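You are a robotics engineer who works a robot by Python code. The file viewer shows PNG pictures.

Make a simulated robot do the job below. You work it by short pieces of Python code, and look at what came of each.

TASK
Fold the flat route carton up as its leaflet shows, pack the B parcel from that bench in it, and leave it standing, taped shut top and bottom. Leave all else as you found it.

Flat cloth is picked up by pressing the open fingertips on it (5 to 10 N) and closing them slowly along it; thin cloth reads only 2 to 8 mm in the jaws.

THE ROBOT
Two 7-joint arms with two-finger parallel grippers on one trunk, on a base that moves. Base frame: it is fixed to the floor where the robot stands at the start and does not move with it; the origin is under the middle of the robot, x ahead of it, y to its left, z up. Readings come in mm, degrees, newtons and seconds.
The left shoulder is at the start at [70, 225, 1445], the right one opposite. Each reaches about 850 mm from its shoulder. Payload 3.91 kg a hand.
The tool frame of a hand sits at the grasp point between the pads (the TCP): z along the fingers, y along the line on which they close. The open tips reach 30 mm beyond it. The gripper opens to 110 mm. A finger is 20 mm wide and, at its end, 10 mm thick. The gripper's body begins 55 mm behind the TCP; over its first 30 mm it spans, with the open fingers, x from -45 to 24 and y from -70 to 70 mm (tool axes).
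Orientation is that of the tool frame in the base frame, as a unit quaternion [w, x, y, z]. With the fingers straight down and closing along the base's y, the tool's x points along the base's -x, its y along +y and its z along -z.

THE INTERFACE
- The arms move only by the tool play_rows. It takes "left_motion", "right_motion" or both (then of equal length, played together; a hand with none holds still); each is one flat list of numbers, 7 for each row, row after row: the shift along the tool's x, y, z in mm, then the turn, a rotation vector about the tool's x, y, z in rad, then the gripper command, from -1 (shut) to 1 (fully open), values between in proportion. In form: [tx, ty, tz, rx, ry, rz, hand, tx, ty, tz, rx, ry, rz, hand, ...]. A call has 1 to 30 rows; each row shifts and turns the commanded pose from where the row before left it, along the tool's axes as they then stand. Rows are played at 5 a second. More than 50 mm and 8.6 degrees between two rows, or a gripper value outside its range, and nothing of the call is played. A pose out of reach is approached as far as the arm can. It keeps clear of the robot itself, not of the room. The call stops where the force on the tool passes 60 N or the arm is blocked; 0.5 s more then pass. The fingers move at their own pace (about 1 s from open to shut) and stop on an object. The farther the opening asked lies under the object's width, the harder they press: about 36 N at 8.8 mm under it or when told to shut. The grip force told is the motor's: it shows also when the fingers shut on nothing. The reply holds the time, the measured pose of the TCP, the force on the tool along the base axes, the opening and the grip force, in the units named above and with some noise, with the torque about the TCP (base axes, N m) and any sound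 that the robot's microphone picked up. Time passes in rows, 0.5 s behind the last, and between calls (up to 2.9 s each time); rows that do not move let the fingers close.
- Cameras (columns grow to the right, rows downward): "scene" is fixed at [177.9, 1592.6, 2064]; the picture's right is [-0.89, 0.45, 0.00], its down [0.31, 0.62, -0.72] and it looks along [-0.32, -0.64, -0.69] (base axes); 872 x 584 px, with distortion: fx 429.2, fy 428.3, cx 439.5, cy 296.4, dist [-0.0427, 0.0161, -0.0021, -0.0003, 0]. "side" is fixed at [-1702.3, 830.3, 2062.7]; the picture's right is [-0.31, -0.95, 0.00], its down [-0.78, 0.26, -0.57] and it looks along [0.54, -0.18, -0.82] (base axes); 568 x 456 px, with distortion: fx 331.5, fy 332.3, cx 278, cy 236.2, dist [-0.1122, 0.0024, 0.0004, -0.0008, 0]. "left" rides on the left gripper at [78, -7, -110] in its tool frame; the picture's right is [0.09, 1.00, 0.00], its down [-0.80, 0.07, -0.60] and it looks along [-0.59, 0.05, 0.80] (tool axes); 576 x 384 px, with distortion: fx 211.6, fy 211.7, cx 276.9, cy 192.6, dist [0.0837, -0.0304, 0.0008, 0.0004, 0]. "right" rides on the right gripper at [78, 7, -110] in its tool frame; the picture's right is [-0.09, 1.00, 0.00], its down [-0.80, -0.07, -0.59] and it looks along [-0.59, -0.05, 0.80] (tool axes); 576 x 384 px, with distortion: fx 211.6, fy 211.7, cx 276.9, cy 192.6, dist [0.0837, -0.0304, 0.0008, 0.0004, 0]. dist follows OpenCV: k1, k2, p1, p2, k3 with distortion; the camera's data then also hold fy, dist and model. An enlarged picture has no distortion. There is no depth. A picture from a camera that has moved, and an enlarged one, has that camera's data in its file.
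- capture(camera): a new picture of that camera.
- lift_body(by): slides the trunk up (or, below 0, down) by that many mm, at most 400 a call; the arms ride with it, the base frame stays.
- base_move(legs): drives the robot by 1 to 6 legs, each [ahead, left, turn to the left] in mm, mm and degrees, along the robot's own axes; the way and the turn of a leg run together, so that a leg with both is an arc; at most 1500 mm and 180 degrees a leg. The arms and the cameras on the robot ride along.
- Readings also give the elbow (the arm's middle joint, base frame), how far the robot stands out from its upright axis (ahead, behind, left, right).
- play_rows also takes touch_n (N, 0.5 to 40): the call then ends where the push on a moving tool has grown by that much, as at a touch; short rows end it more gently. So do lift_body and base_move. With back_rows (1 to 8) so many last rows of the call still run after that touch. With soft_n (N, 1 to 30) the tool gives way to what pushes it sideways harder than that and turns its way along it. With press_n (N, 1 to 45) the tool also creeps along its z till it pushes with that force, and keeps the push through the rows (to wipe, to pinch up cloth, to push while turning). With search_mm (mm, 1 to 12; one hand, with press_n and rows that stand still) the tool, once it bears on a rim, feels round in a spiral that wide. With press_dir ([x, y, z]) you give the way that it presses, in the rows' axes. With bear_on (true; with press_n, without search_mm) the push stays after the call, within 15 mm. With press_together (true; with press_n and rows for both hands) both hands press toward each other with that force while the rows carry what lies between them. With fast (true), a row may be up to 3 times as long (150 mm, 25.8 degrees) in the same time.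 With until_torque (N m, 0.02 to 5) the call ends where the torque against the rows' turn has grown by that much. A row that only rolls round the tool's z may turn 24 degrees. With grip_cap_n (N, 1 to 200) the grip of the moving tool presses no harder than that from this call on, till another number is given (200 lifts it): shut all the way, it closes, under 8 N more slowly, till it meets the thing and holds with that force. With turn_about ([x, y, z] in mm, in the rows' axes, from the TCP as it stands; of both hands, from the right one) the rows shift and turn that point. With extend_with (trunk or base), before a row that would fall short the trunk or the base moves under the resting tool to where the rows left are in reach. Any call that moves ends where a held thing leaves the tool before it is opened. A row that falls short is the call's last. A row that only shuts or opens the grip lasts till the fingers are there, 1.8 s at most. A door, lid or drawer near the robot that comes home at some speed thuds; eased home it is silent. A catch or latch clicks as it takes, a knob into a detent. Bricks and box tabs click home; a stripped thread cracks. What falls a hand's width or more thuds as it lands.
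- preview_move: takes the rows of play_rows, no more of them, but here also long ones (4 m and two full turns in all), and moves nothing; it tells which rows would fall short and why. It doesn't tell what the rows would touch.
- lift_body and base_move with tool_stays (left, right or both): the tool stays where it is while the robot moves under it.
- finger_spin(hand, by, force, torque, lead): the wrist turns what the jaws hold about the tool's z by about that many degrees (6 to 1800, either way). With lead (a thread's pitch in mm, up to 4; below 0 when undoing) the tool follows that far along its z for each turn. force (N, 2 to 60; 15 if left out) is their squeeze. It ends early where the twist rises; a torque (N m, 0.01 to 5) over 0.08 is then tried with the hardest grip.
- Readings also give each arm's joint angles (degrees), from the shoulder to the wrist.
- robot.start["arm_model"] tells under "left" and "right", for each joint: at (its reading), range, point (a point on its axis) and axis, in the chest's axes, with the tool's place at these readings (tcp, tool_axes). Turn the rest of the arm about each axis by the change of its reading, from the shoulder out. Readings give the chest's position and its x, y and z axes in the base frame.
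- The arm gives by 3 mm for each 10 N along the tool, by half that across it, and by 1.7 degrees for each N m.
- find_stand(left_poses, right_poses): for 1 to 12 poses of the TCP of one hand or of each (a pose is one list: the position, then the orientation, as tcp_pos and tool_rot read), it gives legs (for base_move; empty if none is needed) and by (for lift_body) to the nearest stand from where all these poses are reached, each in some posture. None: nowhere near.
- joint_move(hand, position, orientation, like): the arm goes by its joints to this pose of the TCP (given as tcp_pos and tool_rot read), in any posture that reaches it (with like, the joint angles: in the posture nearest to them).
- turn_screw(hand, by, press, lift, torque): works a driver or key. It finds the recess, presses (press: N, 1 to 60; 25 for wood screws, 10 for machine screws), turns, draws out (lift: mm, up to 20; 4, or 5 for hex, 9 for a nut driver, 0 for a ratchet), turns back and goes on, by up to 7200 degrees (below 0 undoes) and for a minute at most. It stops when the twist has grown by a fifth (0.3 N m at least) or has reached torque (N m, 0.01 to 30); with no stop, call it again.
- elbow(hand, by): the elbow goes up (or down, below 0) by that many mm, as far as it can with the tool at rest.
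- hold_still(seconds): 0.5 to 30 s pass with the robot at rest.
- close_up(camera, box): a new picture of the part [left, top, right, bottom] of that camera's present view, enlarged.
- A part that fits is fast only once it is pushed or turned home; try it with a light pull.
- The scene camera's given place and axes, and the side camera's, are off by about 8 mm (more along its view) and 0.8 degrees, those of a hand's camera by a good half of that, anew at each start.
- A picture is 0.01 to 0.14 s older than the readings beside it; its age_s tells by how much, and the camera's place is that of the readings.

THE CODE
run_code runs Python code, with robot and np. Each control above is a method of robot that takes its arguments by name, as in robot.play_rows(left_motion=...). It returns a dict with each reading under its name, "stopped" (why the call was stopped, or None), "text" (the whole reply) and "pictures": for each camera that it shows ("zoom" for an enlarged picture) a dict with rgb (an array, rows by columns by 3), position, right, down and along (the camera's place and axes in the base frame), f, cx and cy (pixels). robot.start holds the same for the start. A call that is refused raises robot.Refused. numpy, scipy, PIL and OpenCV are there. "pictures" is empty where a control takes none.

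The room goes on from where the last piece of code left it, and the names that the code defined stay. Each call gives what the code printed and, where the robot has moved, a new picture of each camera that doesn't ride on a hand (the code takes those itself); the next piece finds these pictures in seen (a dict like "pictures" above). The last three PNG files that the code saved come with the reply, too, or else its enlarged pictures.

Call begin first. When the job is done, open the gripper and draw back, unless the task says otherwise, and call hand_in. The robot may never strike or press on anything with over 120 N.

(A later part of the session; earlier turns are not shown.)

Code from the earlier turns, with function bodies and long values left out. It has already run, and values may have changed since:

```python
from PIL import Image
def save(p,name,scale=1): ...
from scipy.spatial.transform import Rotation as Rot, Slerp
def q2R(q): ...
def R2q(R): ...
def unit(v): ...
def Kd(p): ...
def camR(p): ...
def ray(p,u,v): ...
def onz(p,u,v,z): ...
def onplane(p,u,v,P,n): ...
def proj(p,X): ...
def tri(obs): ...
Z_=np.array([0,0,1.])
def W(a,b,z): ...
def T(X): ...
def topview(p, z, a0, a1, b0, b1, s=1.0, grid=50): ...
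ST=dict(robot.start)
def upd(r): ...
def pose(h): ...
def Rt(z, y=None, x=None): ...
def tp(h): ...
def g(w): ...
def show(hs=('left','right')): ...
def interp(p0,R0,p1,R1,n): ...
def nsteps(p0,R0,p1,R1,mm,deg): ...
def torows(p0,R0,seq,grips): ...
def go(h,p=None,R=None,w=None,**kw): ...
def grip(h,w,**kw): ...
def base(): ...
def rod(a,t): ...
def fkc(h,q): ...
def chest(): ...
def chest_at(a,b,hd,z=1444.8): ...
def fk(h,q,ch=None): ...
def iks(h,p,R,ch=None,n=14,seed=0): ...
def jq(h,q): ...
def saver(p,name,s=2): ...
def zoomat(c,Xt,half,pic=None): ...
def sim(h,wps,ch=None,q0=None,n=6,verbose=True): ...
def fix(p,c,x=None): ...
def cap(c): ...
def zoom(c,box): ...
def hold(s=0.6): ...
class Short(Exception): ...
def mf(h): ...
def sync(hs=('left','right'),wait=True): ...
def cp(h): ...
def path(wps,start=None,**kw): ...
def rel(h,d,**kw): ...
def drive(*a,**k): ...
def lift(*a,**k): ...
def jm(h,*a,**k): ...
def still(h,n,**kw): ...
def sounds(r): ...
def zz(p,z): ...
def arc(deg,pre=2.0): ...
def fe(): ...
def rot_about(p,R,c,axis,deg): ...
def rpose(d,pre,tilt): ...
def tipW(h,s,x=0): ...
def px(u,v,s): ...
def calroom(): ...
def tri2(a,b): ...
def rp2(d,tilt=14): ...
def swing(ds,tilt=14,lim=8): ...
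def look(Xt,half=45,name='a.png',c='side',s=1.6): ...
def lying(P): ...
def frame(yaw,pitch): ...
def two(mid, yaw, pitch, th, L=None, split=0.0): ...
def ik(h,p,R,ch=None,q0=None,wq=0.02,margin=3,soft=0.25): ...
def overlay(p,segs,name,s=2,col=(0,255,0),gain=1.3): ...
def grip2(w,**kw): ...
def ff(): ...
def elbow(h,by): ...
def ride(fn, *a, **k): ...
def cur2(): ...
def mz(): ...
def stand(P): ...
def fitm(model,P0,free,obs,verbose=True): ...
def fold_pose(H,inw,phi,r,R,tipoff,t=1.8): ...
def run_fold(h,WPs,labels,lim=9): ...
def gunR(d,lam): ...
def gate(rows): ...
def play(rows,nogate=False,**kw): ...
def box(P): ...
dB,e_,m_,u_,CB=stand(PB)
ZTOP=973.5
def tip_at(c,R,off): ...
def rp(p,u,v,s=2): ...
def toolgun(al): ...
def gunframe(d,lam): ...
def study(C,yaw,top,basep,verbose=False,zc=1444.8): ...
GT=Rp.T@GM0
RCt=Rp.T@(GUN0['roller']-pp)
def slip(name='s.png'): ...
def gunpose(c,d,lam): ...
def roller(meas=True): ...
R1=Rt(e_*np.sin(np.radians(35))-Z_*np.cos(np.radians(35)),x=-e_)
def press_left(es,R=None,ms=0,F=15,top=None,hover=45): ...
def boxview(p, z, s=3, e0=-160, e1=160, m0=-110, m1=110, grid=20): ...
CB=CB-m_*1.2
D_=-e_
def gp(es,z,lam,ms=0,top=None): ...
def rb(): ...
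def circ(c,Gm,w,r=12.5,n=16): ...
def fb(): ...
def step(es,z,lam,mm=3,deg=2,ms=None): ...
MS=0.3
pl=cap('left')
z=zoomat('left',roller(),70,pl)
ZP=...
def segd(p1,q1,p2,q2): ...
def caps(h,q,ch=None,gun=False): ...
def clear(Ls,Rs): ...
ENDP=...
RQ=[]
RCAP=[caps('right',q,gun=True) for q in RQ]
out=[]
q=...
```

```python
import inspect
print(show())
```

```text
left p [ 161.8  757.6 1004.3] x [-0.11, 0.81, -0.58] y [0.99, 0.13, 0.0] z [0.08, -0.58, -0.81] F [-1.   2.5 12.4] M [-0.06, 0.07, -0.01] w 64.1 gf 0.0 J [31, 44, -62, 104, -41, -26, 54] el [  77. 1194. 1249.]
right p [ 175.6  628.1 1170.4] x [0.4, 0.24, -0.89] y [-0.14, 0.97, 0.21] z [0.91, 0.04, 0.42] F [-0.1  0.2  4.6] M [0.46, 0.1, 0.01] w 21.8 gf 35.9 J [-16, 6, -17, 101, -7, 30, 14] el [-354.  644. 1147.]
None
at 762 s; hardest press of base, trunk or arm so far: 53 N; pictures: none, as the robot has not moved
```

```python
look([177,680,1000],260,'a','scene'); look([177,680,1000],260,'b','side')
```

```text
Traceback (most recent call last):
  File "code100", line 2, in <module>
    look([177,680,1000],260,'a','scene'); look([177,680,1000],260,'b','side')
    ~~~~^^^^^^^^^^^^^^^^^^^^^^^^^^^^^^^^
  File "code40", line 4, in look
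    z=zoomat(c,Xt,half,fix(S0[c],c)); save(z,name,s); return z
                                      ~~~~^^^^^^^^^^
  File "code1", line 9, in save
    im.save(name)
    ~~~~~~~^^^^^^
ValueError: unknown file extension:
at 762 s; hardest press of base, trunk or arm so far: 53 N; pictures: 798_zoom.png
```

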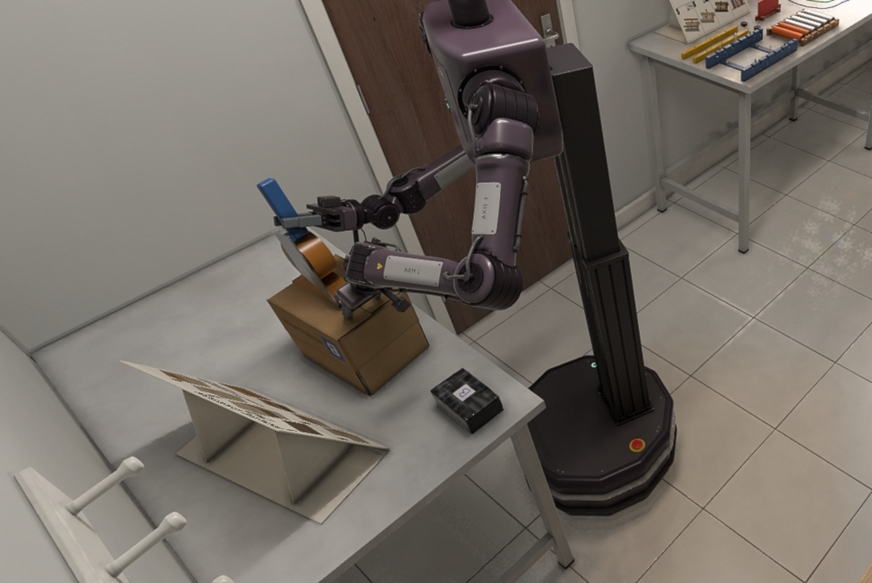

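```python
look([177,680,1020],90,'a.png','scene',1.2); look([177,680,1020],70,'b.png','side',1.5)
np.set_printoptions(precision=3,suppress=True)
print(RCt,GT,D_,e_,m_,R1)
np.set_printoptions(precision=1,suppress=True)
```

```text
[179.827  30.106 -79.503] [[ 0.906  0.001 -0.424]
 [ 0.001 -1.    -0.001]
 [-0.424  0.001 -0.906]] [-0.141  0.99  -0.   ] [ 0.141 -0.99   0.   ] [ 0.99   0.141 -0.   ] [[-0.115  0.99   0.081]
 [ 0.811  0.141 -0.568]
 [-0.574  0.    -0.819]]
at 762 s; hardest press of base, trunk or arm so far: 53 N; pictures: a.png, b.png
```

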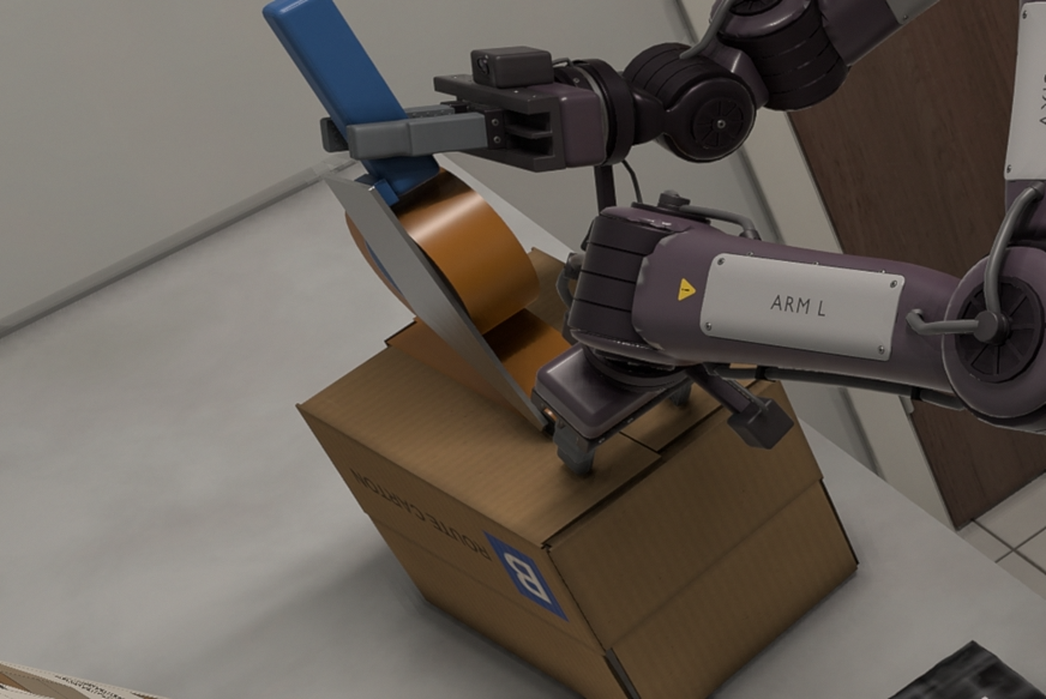

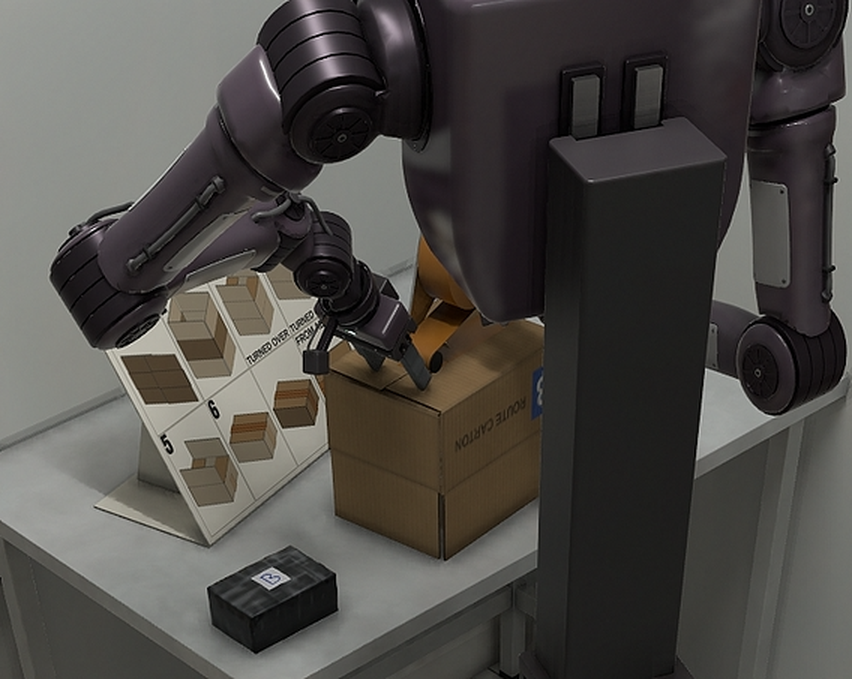

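```python
NM=['upper','fore','fore2','wrist','body','fing','cam','handle','roll','plate','roller']
def clearp(Ls,Rs,n=3):
    o=sorted((segd(a,b,c,d)-r1-r2,NM[i],NM[j]) for i,(a,b,r1) in enumerate(Ls) for j,(c,d,r2) in enumerate(Rs))
    return [(int(round(x)),a,b) for x,a,b in o[:n]]
q=np.array(ST['right_joint angles'],float); RC=[]
for es,z,l in ENDP:
    q,er=ik('right',*gp(es,z,l,MS),None,q,wq=0.05); RC.append(caps('right',q,gun=True)); print((es,z,l),q.round(),round(er,1))
for es,ms,le,lm in [(-40,68,.3,.6),(10,68,.5,.6),(-10,68,.4,.55),(-20,68,.3,.5)]:
    R2=Rt(e_*le-m_*lm-Z_*np.sqrt(1-le*le-lm*lm),x=-Z_)
    p=tip_at(zz(CB+e_*es+m_*ms,ZTOP),R2,[10,0,30])
    ql,er=ik('left',p,R2,None,np.array([75,10,-118,40,-45,55,20.]),wq=0.02)
    print(es,ms,le,lm,ql.round(),round(er,1),'el',fk('left',ql)[2][3].round())
    for k,c in zip(ENDP,RC): print('   ',k,clearp(caps('left',ql),c))
```

```text
(-43, 6, -11) [-15.   7. -16. 100.  -7.  31.  14.] 0.0
(-80, 6, 5) [-16.   9. -28. 103.  -4.  30.  -6.] 0.0
(-112, 6, 22) [-14.   9. -40. 102.  -1.  28. -27.] 0.0
(-122, 6, 35) [-12.   9. -47.  99.   1.  26. -40.] 0.0
(-130, 0, 48) [ -9.   8. -53.  94.   3.  24. -53.] 0.0
(-133, -10, 58) [ -7.   6. -57.  88.   5.  24. -62.] 0.0
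(-133, -40, 58) [ -6.   5. -57.  81.   5.  29. -61.] 0.0
(-133, -68, 58) [ -5.   3. -57.  74.   5.  34. -61.] 0.0
(-133, -68, 35) [-10.   5. -47.  83.  -0.  37. -42.] 0.0
(-160, -68, 20) [-13.   3. -42.  85.  -1.  40. -30.] 0.0
-40 68 0.3 0.6 [  76.    5. -126.   35.  -43.   61.   18.] 0.0 el [ 154.  962. 1357.]
    (-43, 6, -11) [(10, 'fing', 'plate'), (14, 'fing', 'roller'), (54, 'fing', 'roll')]
    (-80, 6, 5) [(28, 'fing', 'plate'), (30, 'fing', 'roller'), (37, 'body', 'roll')]
    (-112, 6, 22) [(17, 'body', 'roll'), (26, 'fore', 'handle'), (34, 'body', 'plate')]
    (-122, 6, 35) [(19, 'body', 'roll'), (35, 'fore', 'handle'), (44, 'body', 'plate')]
    (-130, 0, 48) [(28, 'body', 'roll'), (58, 'body', 'plate'), (62, 'wrist', 'roll')]
    (-133, -10, 58) [(38, 'body', 'roll'), (71, 'body', 'plate'), (75, 'wrist', 'roll')]
    (-133, -40, 58) [(40, 'body', 'roll'), (78, 'wrist', 'roll'), (85, 'fing', 'roller')]
    (-133, -68, 58) [(47, 'body', 'roll'), (85, 'wrist', 'roll'), (90, 'fing', 'roll')]
    (-133, -68, 35) [(21, 'body', 'roll'), (53, 'fing', 'roll'), (55, 'wrist', 'roll')]
    (-160, -68, 20) [(20, 'body', 'roll'), (50, 'fing', 'roll'), (53, 'wrist', 'roll')]
10 68 0.5 0.6 [  70.    3. -119.   27.  -33.   63.   31.] 0.0 el [ 140.  956. 1326.]
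    (-43, 6, -11) [(34, 'fing', 'plate'), (35, 'fing', 'roll'), (40, 'fing', 'roller')]
    (-80, 6, 5) [(19, 'body', 'roll'), (24, 'body', 'plate'), (37, 'wrist', 'roll')]
    (-112, 6, 22) [(11, 'fore', 'handle'), (17, 'body', 'roll'), (39, 'fore', 'fing')]
    (-122, 6, 35) [(5, 'fore', 'handle'), (25, 'upper', 'handle'), (30, 'body', 'roll')]
    (-130, 0, 48) [(46, 'body', 'roll'), (60, 'fore', 'handle'), (62, 'upper', 'handle')]
    (-133, -10, 58) [(58, 'body', 'roll'), (77, 'body', 'plate'), (79, 'body', 'roller')]
    (-133, -40, 58) [(57, 'body', 'roll'), (96, 'wrist', 'roll'), (97, 'body', 'plate')]
    (-133, -68, 58) [(62, 'body', 'roll'), (101, 'wrist', 'roll'), (115, 'body', 'plate')]
    (-133, -68, 35) [(28, 'body', 'roll'), (68, 'wrist', 'roll'), (68, 'fore', 'handle')]
    (-160, -68, 20) [(26, 'body', 'roll'), (39, 'fore', 'handle'), (65, 'wrist', 'roll')]
-10 68 0.4 0.55 [  74.    6. -117.   36.  -44.   54.   23.] 0.0 el [ 153.  966. 1348.]
    (-43, 6, -11) [(21, 'fing', 'plate'), (26, 'fing', 'roller'), (40, 'fing', 'roll')]
    (-80, 6, 5) [(17, 'body', 'roll'), (21, 'body', 'plate'), (28, 'wrist', 'roll')]
    (-112, 6, 22) [(7, 'body', 'roll'), (23, 'fore', 'handle'), (33, 'body', 'plate')]
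    (-122, 6, 35) [(18, 'body', 'roll'), (28, 'fore', 'handle'), (48, 'body', 'plate')]
    (-130, 0, 48) [(33, 'body', 'roll'), (64, 'body', 'plate'), (70, 'wrist', 'roll')]
    (-133, -10, 58) [(46, 'body', 'roll'), (76, 'body', 'plate'), (80, 'body', 'roller')]
    (-133, -40, 58) [(48, 'body', 'roll'), (87, 'wrist', 'roll'), (95, 'body', 'plate')]
    (-133, -68, 58) [(54, 'body', 'roll'), (94, 'wrist', 'roll'), (112, 'fing', 'roll')]
    (-133, -68, 35) [(22, 'body', 'roll'), (60, 'wrist', 'roll'), (74, 'fing', 'roll')]
    (-160, -68, 20) [(20, 'body', 'roll'), (58, 'wrist', 'roll'), (61, 'fore', 'handle')]
-20 68 0.3 0.5 [  78.    5. -121.   40.  -47.   49.   21.] 0.0 el [ 156.  961. 1365.]
    (-43, 6, -11) [(15, 'fing', 'plate'), (19, 'fing', 'roller'), (41, 'fing', 'roll')]
    (-80, 6, 5) [(13, 'body', 'roll'), (18, 'body', 'plate'), (20, 'wrist', 'roll')]
    (-112, 6, 22) [(1, 'body', 'roll'), (24, 'fore', 'handle'), (28, 'wrist', 'roll')]
    (-122, 6, 35) [(12, 'body', 'roll'), (42, 'fore', 'handle'), (45, 'wrist', 'roll')]
    (-130, 0, 48) [(29, 'body', 'roll'), (65, 'body', 'plate'), (66, 'wrist', 'roll')]
    (-133, -10, 58) [(43, 'body', 'roll'), (78, 'body', 'plate'), (82, 'wrist', 'roll')]
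    (-133, -40, 58) [(46, 'body', 'roll'), (85, 'wrist', 'roll'), (98, 'body', 'plate')]
    (-133, -68, 58) [(54, 'body', 'roll'), (93, 'wrist', 'roll'), (106, 'fing', 'roll')]
    (-133, -68, 35) [(21, 'body', 'roll'), (59, 'wrist', 'roll'), (67, 'fing', 'roll')]
    (-160, -68, 20) [(19, 'body', 'roll'), (56, 'wrist', 'roll'), (64, 'fing', 'roll')]
at 762 s; hardest press of base, trunk or arm so far: 53 N; pictures: none, as the robot has not moved
```

```python
step(-43,5.4,-11)
for dz in (3,3,4):
    rel('left',[0,0,dz],mm=2); hold(.5); print(fb())
rel('left',-e_*25+Z_*25,mm=10); hold(.5); print(fb())
look([177,680,1000],60,'a.png','scene',1.2); look([177,720,990],50,'b.png','side',1.5)
```

```text
(-43, 5.4, -11) roller [-48.7   2.2  11. ]  F(e,m,z) 0.9 -0.3 10.9  left -2.0 -0.9 12.7 w 21.8
roller [-48.8   2.5  11. ]  F(e,m,z) 1.0 -0.9 10.3  left -0.1 0.1 8.4 w 21.8
roller [-48.4   1.2  11.2]  F(e,m,z) 0.9 -0.7 10.6  left 0.7 0.0 1.3 w 21.8
roller [-48.3   1.3  11.3]  F(e,m,z) 0.7 -0.8 10.6  left 0.3 -0.1 -0.5 w 21.8
roller [-48.4   1.4  11.2]  F(e,m,z) 1.3 -1.0 10.8  left 0.1 0.1 0.1 w 21.8
at 768 s; hardest press of base, trunk or arm so far: 53 N; pictures: scene, side, a.png, b.png
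```

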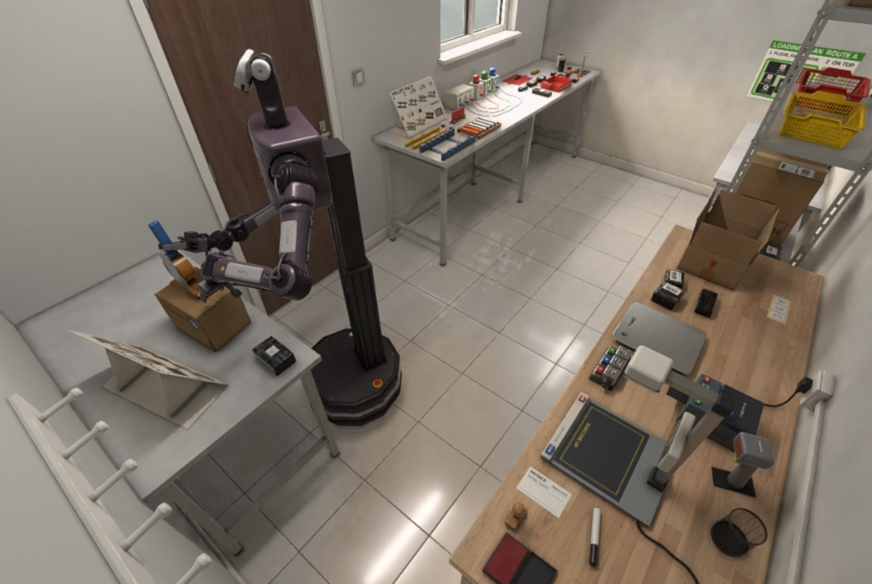

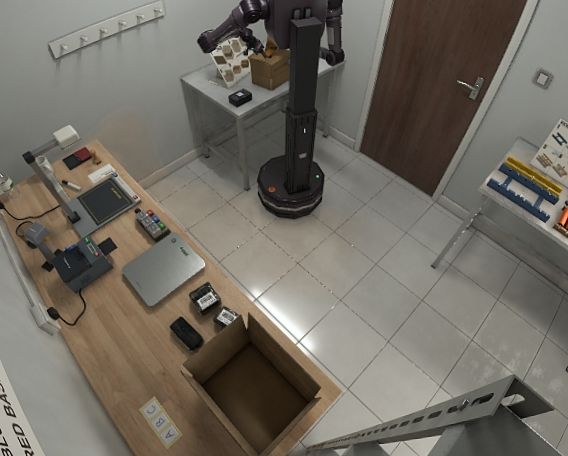

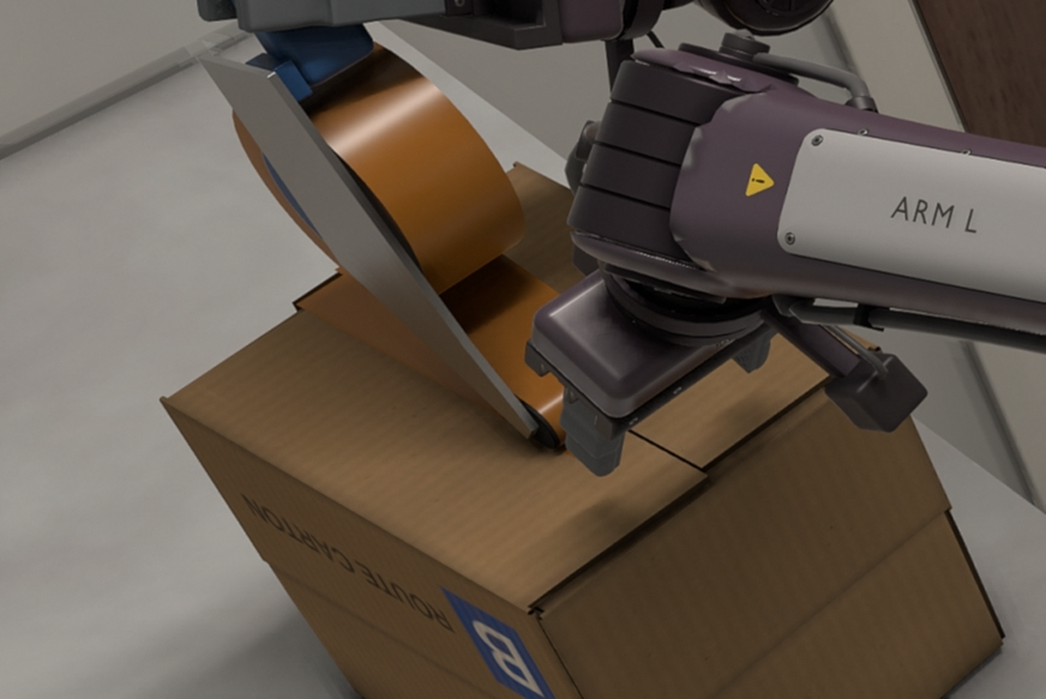

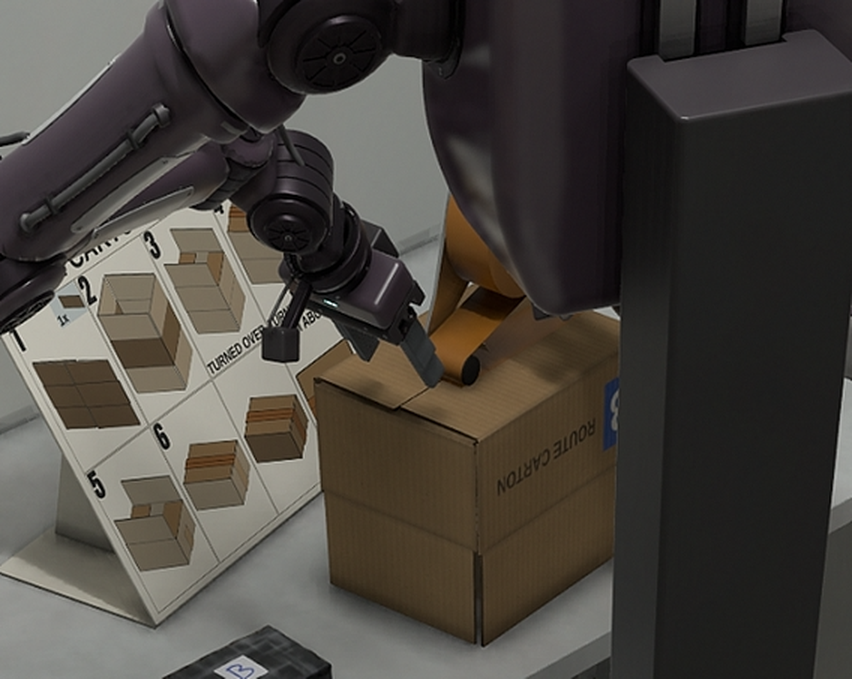

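```python
pl=cap('left'); saver(pl,'a.png') if 0 else save(pl,'a.png',1.6)
Image.fromarray(boxview(pl,ZTOP,s=4,e0=-160,e1=60)).save('b.png')
le,lm=.3,.6
R2=Rt(e_*le-m_*lm-Z_*np.sqrt(1-le*le-lm*lm),x=-Z_)
Rm=R1@Rot.from_rotvec(0.6*Rot.from_matrix(R1.T@R2).as_rotvec()).as_matrix()
def bp(es,ms,z,top=None): return zz(CB+e_*es+m_*ms,(top or ZTOP)+z)
WP=[(tip_at(bp(-125,50,45),Rm,[10,0,30]),Rm),(tip_at(bp(-90,80,40),R2,[10,0,30]),R2),(tip_at(bp(-40,72,25),R2,[10,0,30]),R2)]
q=np.array(ST['left_joint angles'],float); Rc=caps('right',np.array(ST['right_joint angles'],float),gun=True)
for w in WP:
    q=sim('left',[w],q0=q); print(clearp(caps('left',q),Rc))
r=path([{'left':w} for w in WP],preview=True)
```

```text
left [ 214.6  791.3 1048. ] q [51, 41, -64, 82, -69, 8, 23] err 0.0 el [ 130. 1161. 1296.] wr [ 277.  894. 1195.]
[(56, 'fing', 'plate'), (56, 'fing', 'roller'), (88, 'fing', 'roll')]
left [ 253.6  758.5 1042.5] q [76, 15, -104, 42, -72, 46, -6] err 0.1 el [ 171. 1012. 1363.] wr [ 358.  831. 1183.]
[(42, 'fing', 'plate'), (47, 'fing', 'roller'), (73, 'fing', 'roll')]
left [ 252.7  707.9 1027.5] q [76, 2, -118, 28, -62, 59, 1] err 0.0 el [ 150.  949. 1358.] wr [ 358.  780. 1168.]
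[(15, 'fing', 'plate'), (25, 'fing', 'roller'), (42, 'fing', 'roll')]
every row is in reach
at 768 s; hardest press of base, trunk or arm so far: 53 N; pictures: scene, side, a.png, b.png
```

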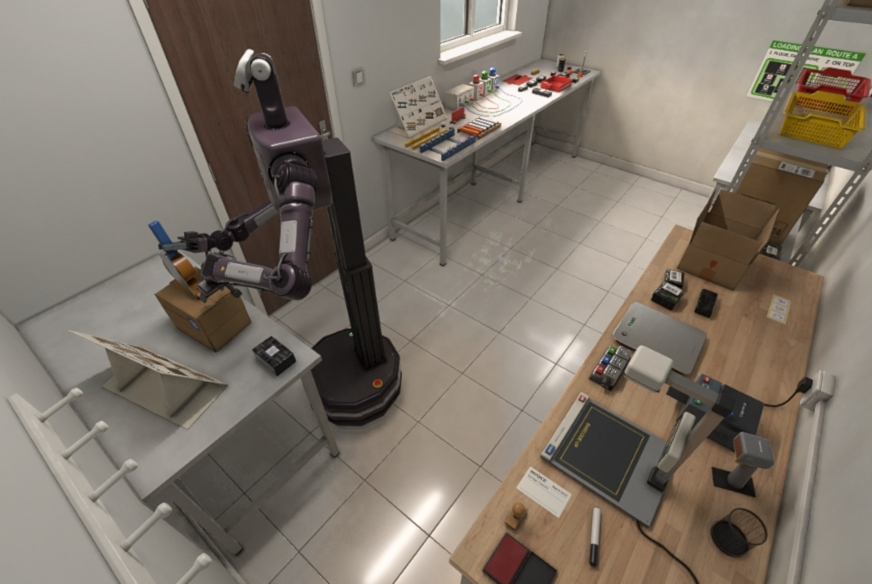

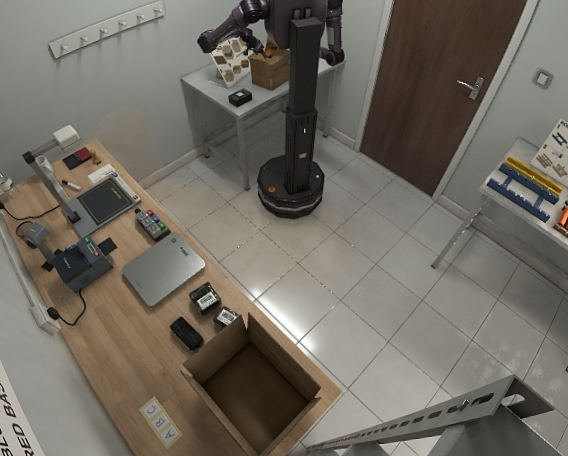

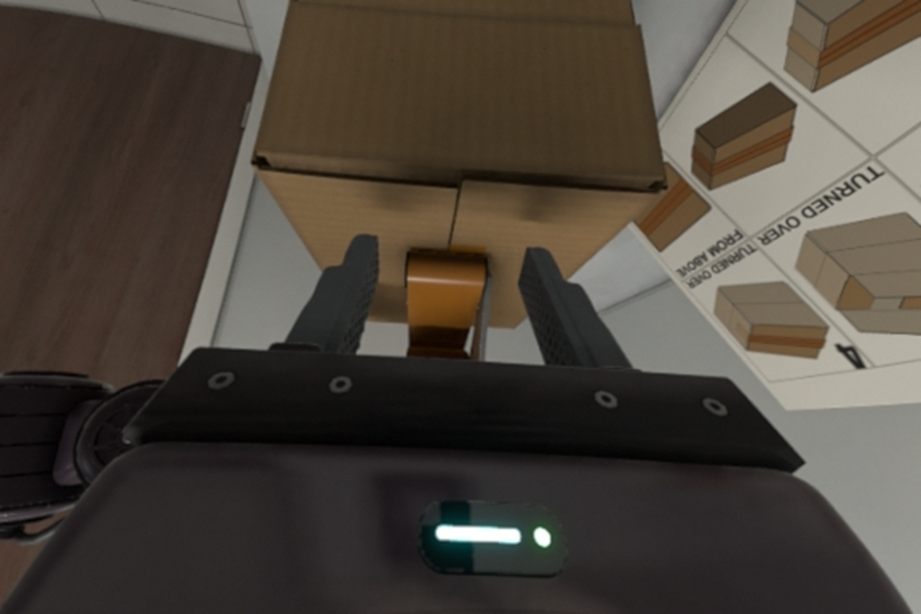

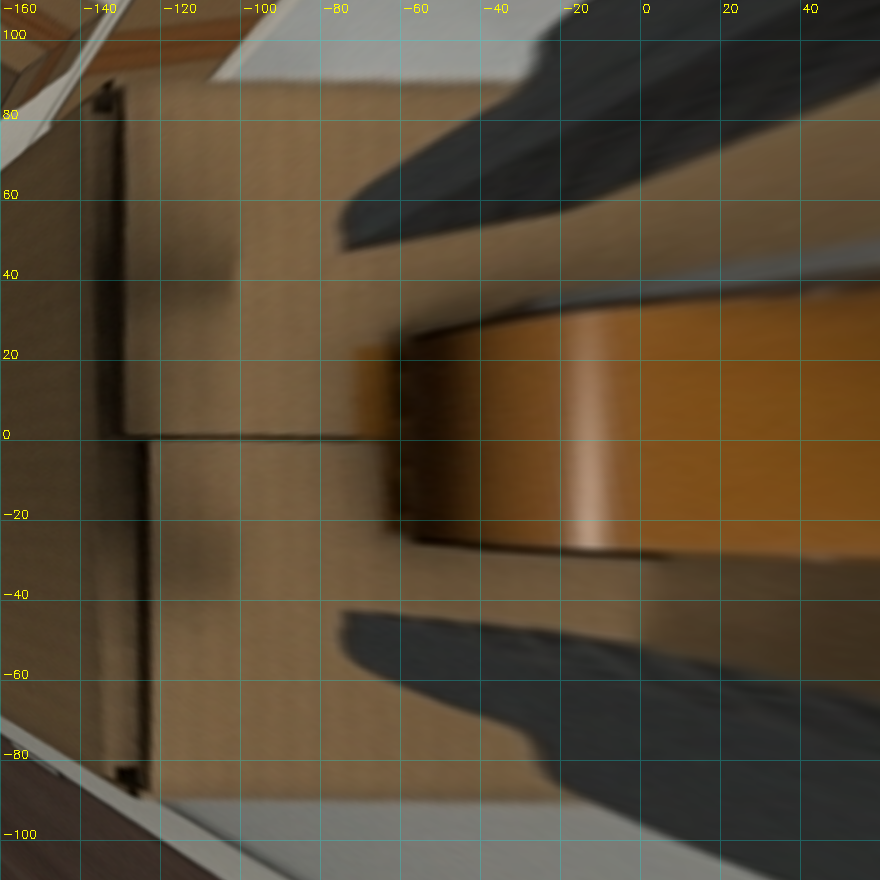

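```python
grip('left',0)
for w in WP[:2]:
    path([{'left':w}],mm=15,deg=5); hold(.5); q=np.array(ST['left_joint angles'],float)
    print(q,'el',fk('left',q)[2][3].round(),clearp(caps('left',q),Rc),fb())
```

```text
[ 49.5  42.  -62.7  84.2 -68.5   7.8  23.1] el [ 126. 1166. 1295.] [(58, 'fing', 'plate'), (58, 'fing', 'roller'), (88, 'fing', 'roll')] roller [-47.8   0.9  11.1]  F(e,m,z) 0.5 -0.1 10.2  left -0.2 -0.3 -0.4 w 21.8
[  74.6   17.4 -100.2   44.1  -73.3   42.2   -6.7] el [ 174. 1022. 1362.] [(43, 'fing', 'plate'), (48, 'fing', 'roller'), (73, 'fing', 'roll')] roller [-48.1   1.4  11.1]  F(e,m,z) 0.1 -0.5 9.8  left -0.2 -0.2 -0.2 w 21.8
at 775 s; hardest press of base, trunk or arm so far: 53 N; pictures: scene, side
```

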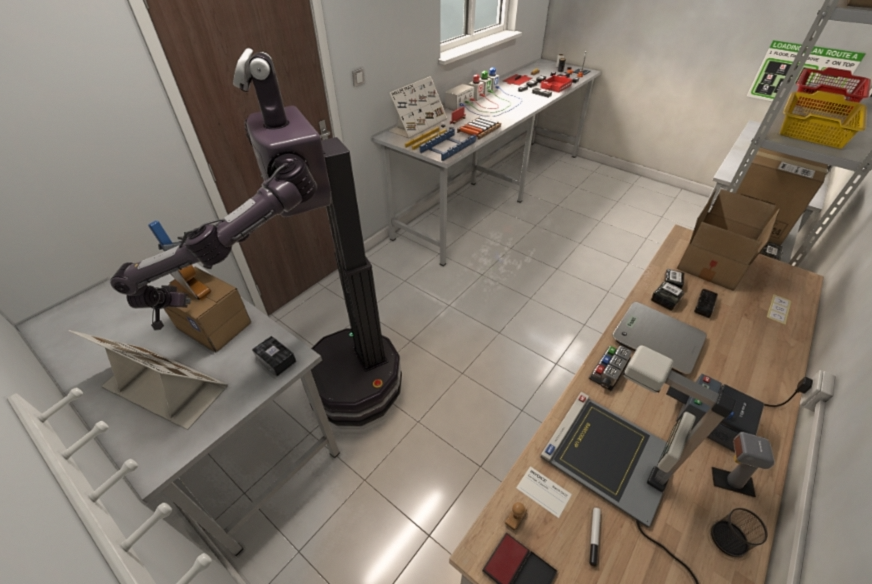

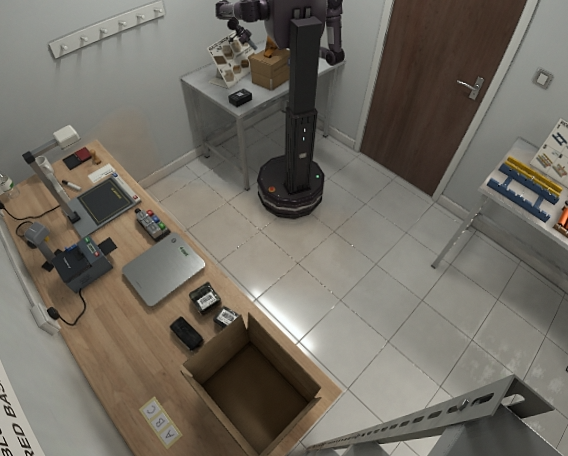

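```python
press_left(-42,R2,ms=70,F=17,hover=15)
q=np.array(ST['left_joint angles'],float); print(q,'el',fk('left',q)[2][3].round(),fb())
for k,c in zip(ENDP,RC): print('   ',k,clearp(caps('left',q),c))
look([220,700,1030],70,'a.png','scene',1.2); look([177,720,1020],60,'b.png','side',1.5)
pl=cap('left'); save(pl,'c.png',1.6)
```

```text
left tip [239.8 702.8 973.1] F [-1.2  0.3 16.5] M [-0.09, 0.22, 0.0]
[  72.4    0.5 -119.3   23.7  -60.4   60.8   -0.5] el [ 139.  941. 1341.] roller [-49.4   1.4  11.3]  F(e,m,z) -0.1 0.3 8.9  left -0.5 -1.2 16.5 w 21.8
    (-43, 6, -11) [(8, 'fing', 'plate'), (12, 'fing', 'roller'), (55, 'fing', 'roll')]
    (-80, 6, 5) [(24, 'fing', 'plate'), (27, 'fing', 'roller'), (38, 'body', 'roll')]
    (-112, 6, 22) [(10, 'fore', 'handle'), (17, 'body', 'roll'), (32, 'body', 'plate')]
    (-122, 6, 35) [(18, 'body', 'roll'), (22, 'fore', 'handle'), (33, 'upper', 'handle')]
    (-130, 0, 48) [(25, 'body', 'roll'), (55, 'body', 'plate'), (59, 'wrist', 'roll')]
    (-133, -10, 58) [(34, 'body', 'roll'), (68, 'body', 'plate'), (71, 'wrist', 'roll')]
    (-133, -40, 58) [(36, 'body', 'roll'), (74, 'wrist', 'roll'), (82, 'fing', 'roller')]
    (-133, -68, 58) [(43, 'body', 'roll'), (81, 'wrist', 'roll'), (86, 'fing', 'roll')]
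    (-133, -68, 35) [(19, 'body', 'roll'), (49, 'fing', 'roll'), (52, 'wrist', 'roll')]
    (-160, -68, 20) [(18, 'body', 'roll'), (46, 'fing', 'roll'), (51, 'wrist', 'roll')]
at 783 s; hardest press of base, trunk or arm so far: 53 N; pictures: scene, side, a.png, b.png, c.png
```

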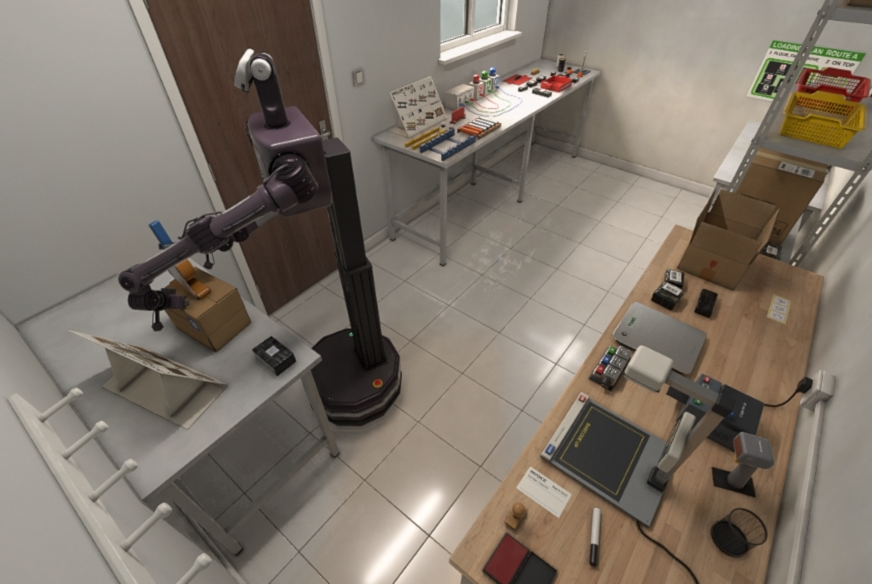

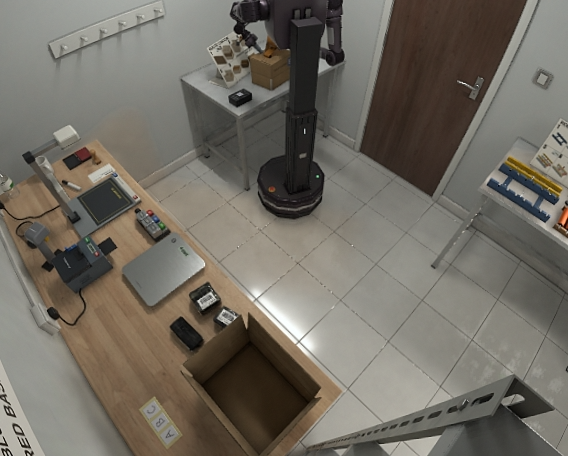

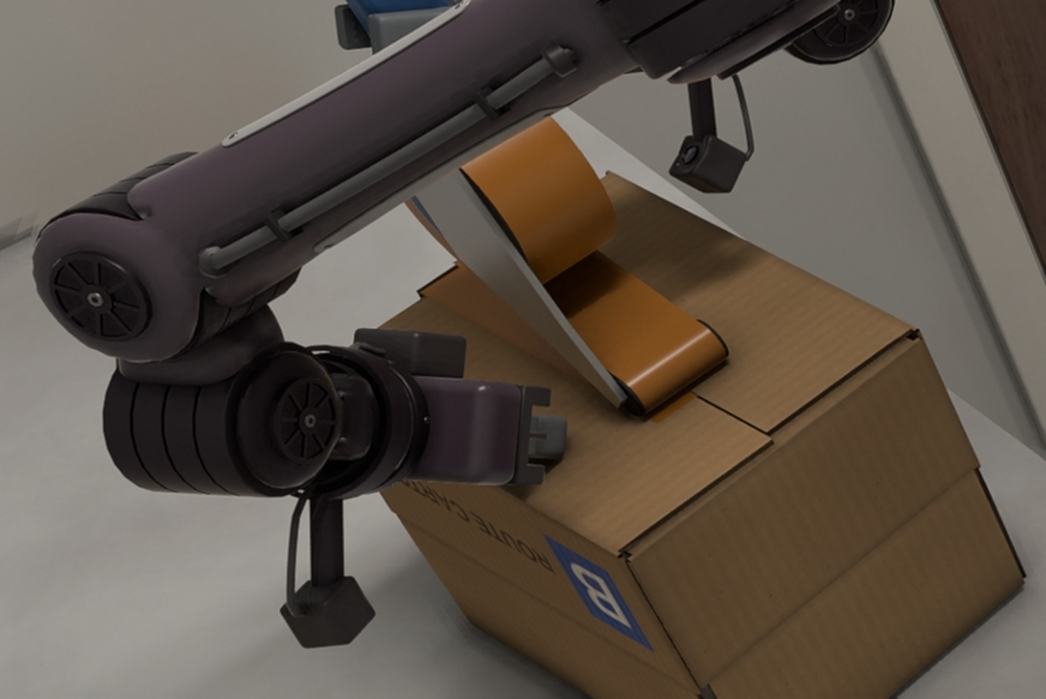

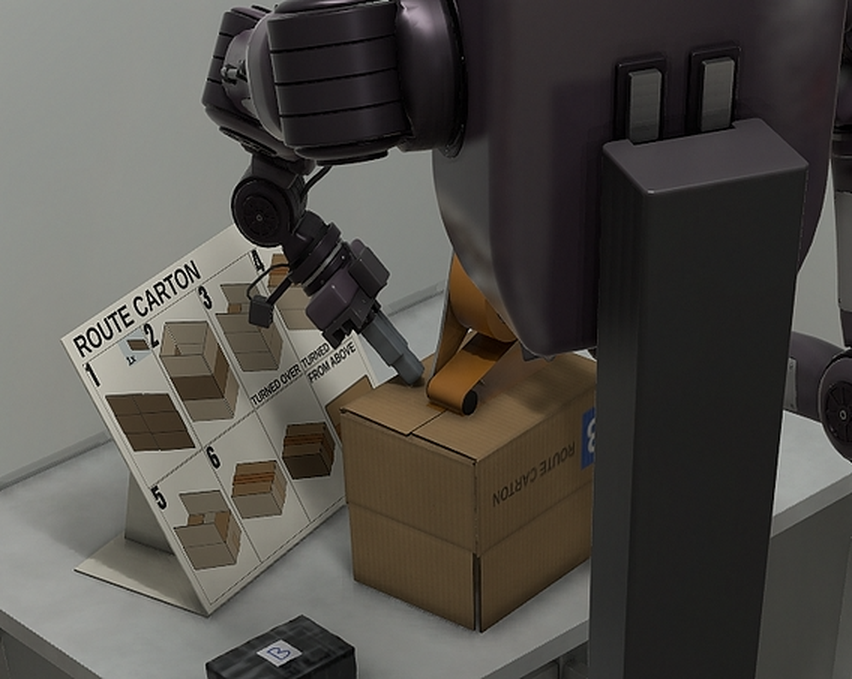

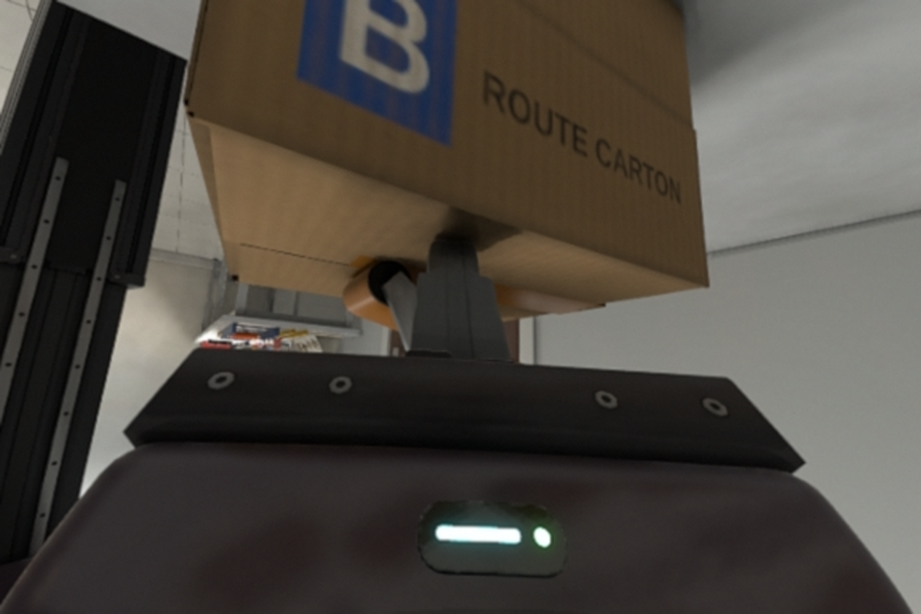

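```python
ql=np.array(ST['left_joint angles'],float); Lc=caps('left',ql)
def gclear(es,z,l,Lc,q0):
    q,er=ik('right',*gp(es,z,l,MS),None,q0,wq=0.05); c=caps('right',q,gun=True)
    o=sorted((segd(a,b,cc,d)-r1-r2+(18 if NM[j]=='roll' else 0),NM[i],NM[j]) for i,(a,b,r1) in enumerate(Lc) for j,(cc,d,r2) in enumerate(c) if not(NM[i]=='fing' and NM[j] in('plate','roller')))
    return o[0]
q0=np.array(ST['right_joint angles'],float)
for es in (-45,-60,-80,-100,-120):
    print(es,[('%d:%d%s'%(l,*(lambda o:(o[0],o[2][0]))(gclear(es,6,l,Lc,q0)))) for l in (-10,0,10,20,25,30,35,40,45,50)])
```

```text
-45 ['-10:63p', '0:58p', '10:52p', '20:45p', '25:37h', '30:28h', '35:26h', '40:30h', '45:30p', '50:30p']
-60 ['-10:57p', '0:51p', '10:45p', '20:38p', '25:28h', '30:22h', '35:22h', '40:29h', '45:30p', '50:31p']
-80 ['-10:48p', '0:42p', '10:36p', '20:29h', '25:20h', '30:15h', '35:20h', '40:30h', '45:32r', '50:31r']
-100 ['-10:39p', '0:34p', '10:31p', '20:19h', '25:11h', '30:12h', '35:18h', '40:33h', '45:34r', '50:35r']
-120 ['-10:32p', '0:30p', '10:30p', '20:9h', '25:6h', '30:9h', '35:21h', '40:36r', '45:39r', '50:41r']
at 783 s; hardest press of base, trunk or arm so far: 53 N; pictures: none, as the robot has not moved
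```

```python
zc=5.4
for es,l in ((-46,0),(-48,11),(-50,22),(-52,33),(-56,44)):
    f=step(es,zc,l,mm=8,deg=3)
    zc+=float(np.clip((f[2]-9.5)/2.5,-2,2))
print(zc)
look([200,720,1030],70,'a.png','scene',1.2); look([177,740,1030],60,'b.png','side',1.5)
```

```text
(-46, 5.4, 0) roller [-51.1   0.6  12.2]  F(e,m,z) 0.1 -0.5 12.7  left 0.5 -0.1 16.4 w 21.8
(-48, 6.692, 11) roller [-53.    3.3  12.2]  F(e,m,z) -1.1 -1.0 12.2  left 0.6 -0.4 16.0 w 21.8
(-50, 7.752000000000001, 22) roller [-52.6   1.4  13.6]  F(e,m,z) -1.0 0.7 9.3  left -0.2 -0.6 16.7 w 21.8
(-52, 7.676, 33) roller [-52.4   1.3  13.9]  F(e,m,z) -0.4 0.6 8.6  left 0.3 -0.8 16.7 w 21.8
(-56, 7.316, 44) roller [-54.2  -0.4  13.3]  F(e,m,z) 0.4 -0.4 7.0  left 0.0 -1.1 16.5 w 21.8
6.332
at 793 s; hardest press of base, trunk or arm so far: 53 N; pictures: scene, side, a.png, b.png
```

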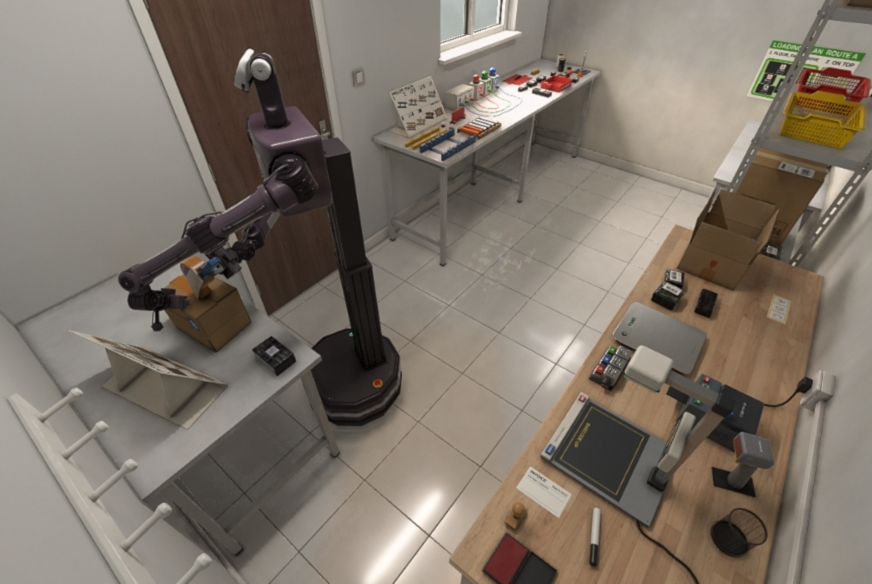

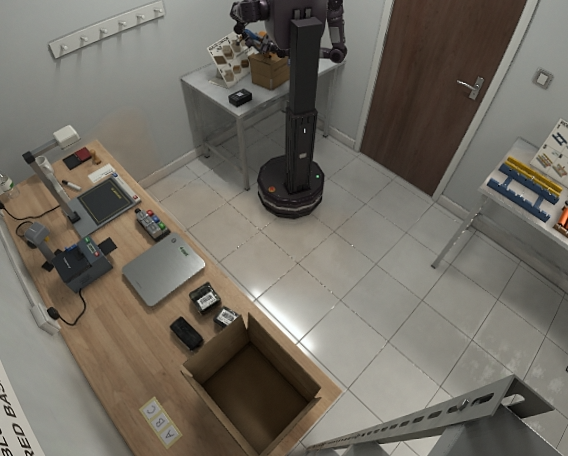

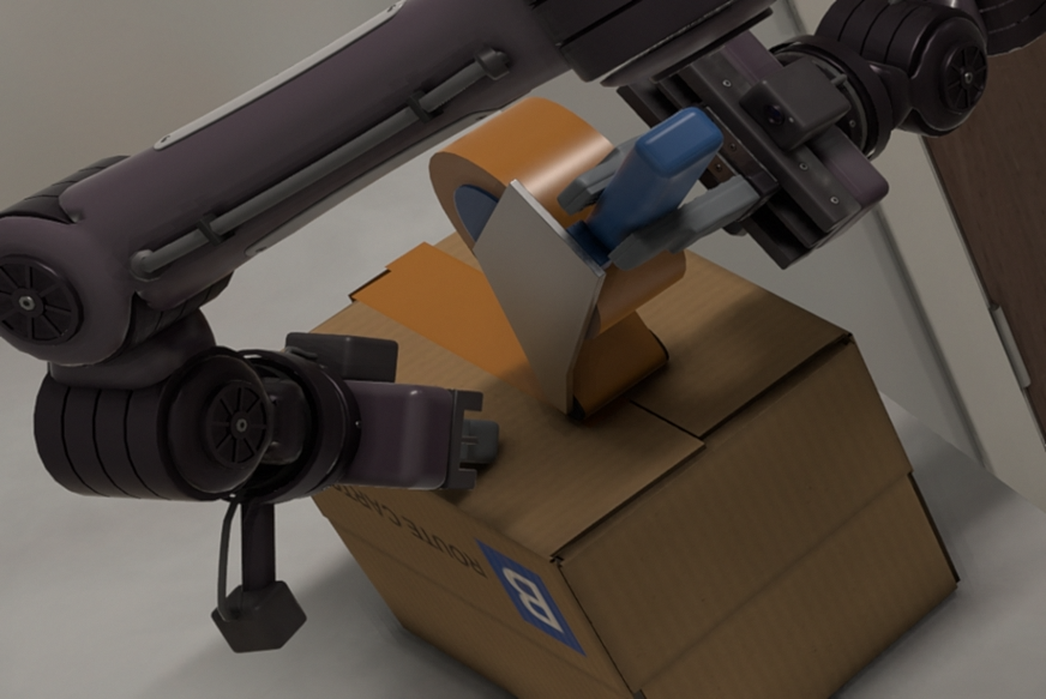

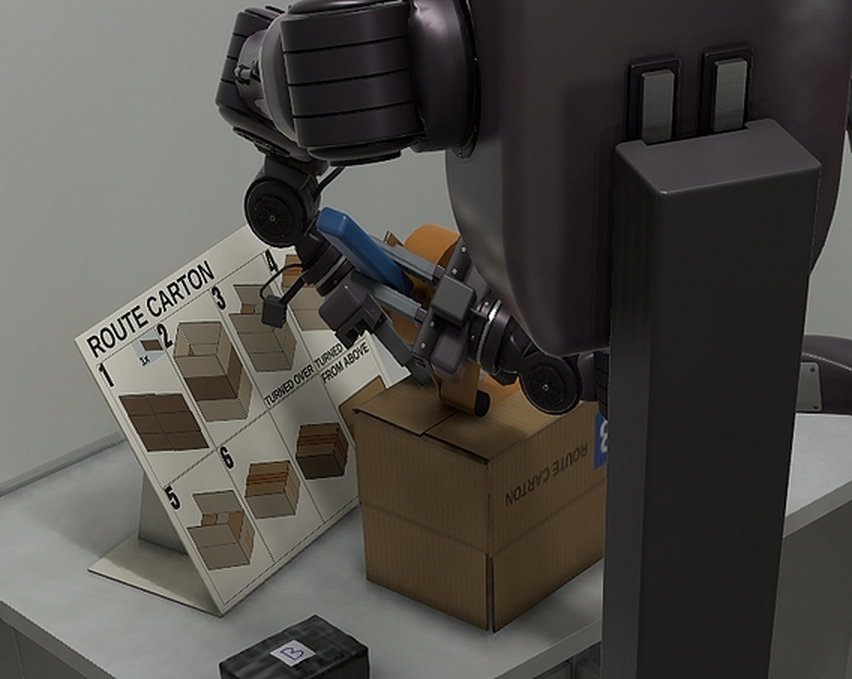

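```python
zc=6.0
for es,l in ((-58,45),(-75,47),(-92,50),(-108,53),(-121,55)):
    f=step(es,zc,l,mm=5,deg=3)
    zc+=float(np.clip((f[2]-9.0)/1.8,-2,2))
print(zc)
look([180,760,1000],50,'a.png','scene',1.2); look([160,770,990],40,'b.png','side',1.5)
pr=cap('right'); save(pr,'c.png',1.6)
```

```text
(-58, 6.0, 45) roller [-55.1  -0.2  14.2]  F(e,m,z) 0.2 -0.3 9.2  left 0.3 -0.6 16.4 w 21.8
  >> heard: rip
(-75, 6.138888888888889, 47) roller [-72.2   1.5  13.6]  F(e,m,z) 0.4 -0.2 7.8  left -0.2 -0.3 16.7 w 21.8
  >> heard: rip
(-92, 5.477777777777779, 50) roller [-91.1  -0.5  12.4]  F(e,m,z) 0.9 0.4 7.6  left -0.1 -0.3 16.4 w 21.8
  >> heard: rip
(-108, 4.68888888888889, 53) roller [-105.9    1.    13. ]  F(e,m,z) 1.0 -0.6 8.7  left 0.7 -0.3 16.5 w 21.8
(-121, 4.522222222222223, 55) roller [-118.3    1.4   12.6]  F(e,m,z) 0.6 0.4 8.2  left 0.7 -0.8 16.8 w 21.9
4.083333333333335
at 802 s; hardest press of base, trunk or arm so far: 53 N; pictures: scene, side, a.png, b.png, c.png
```

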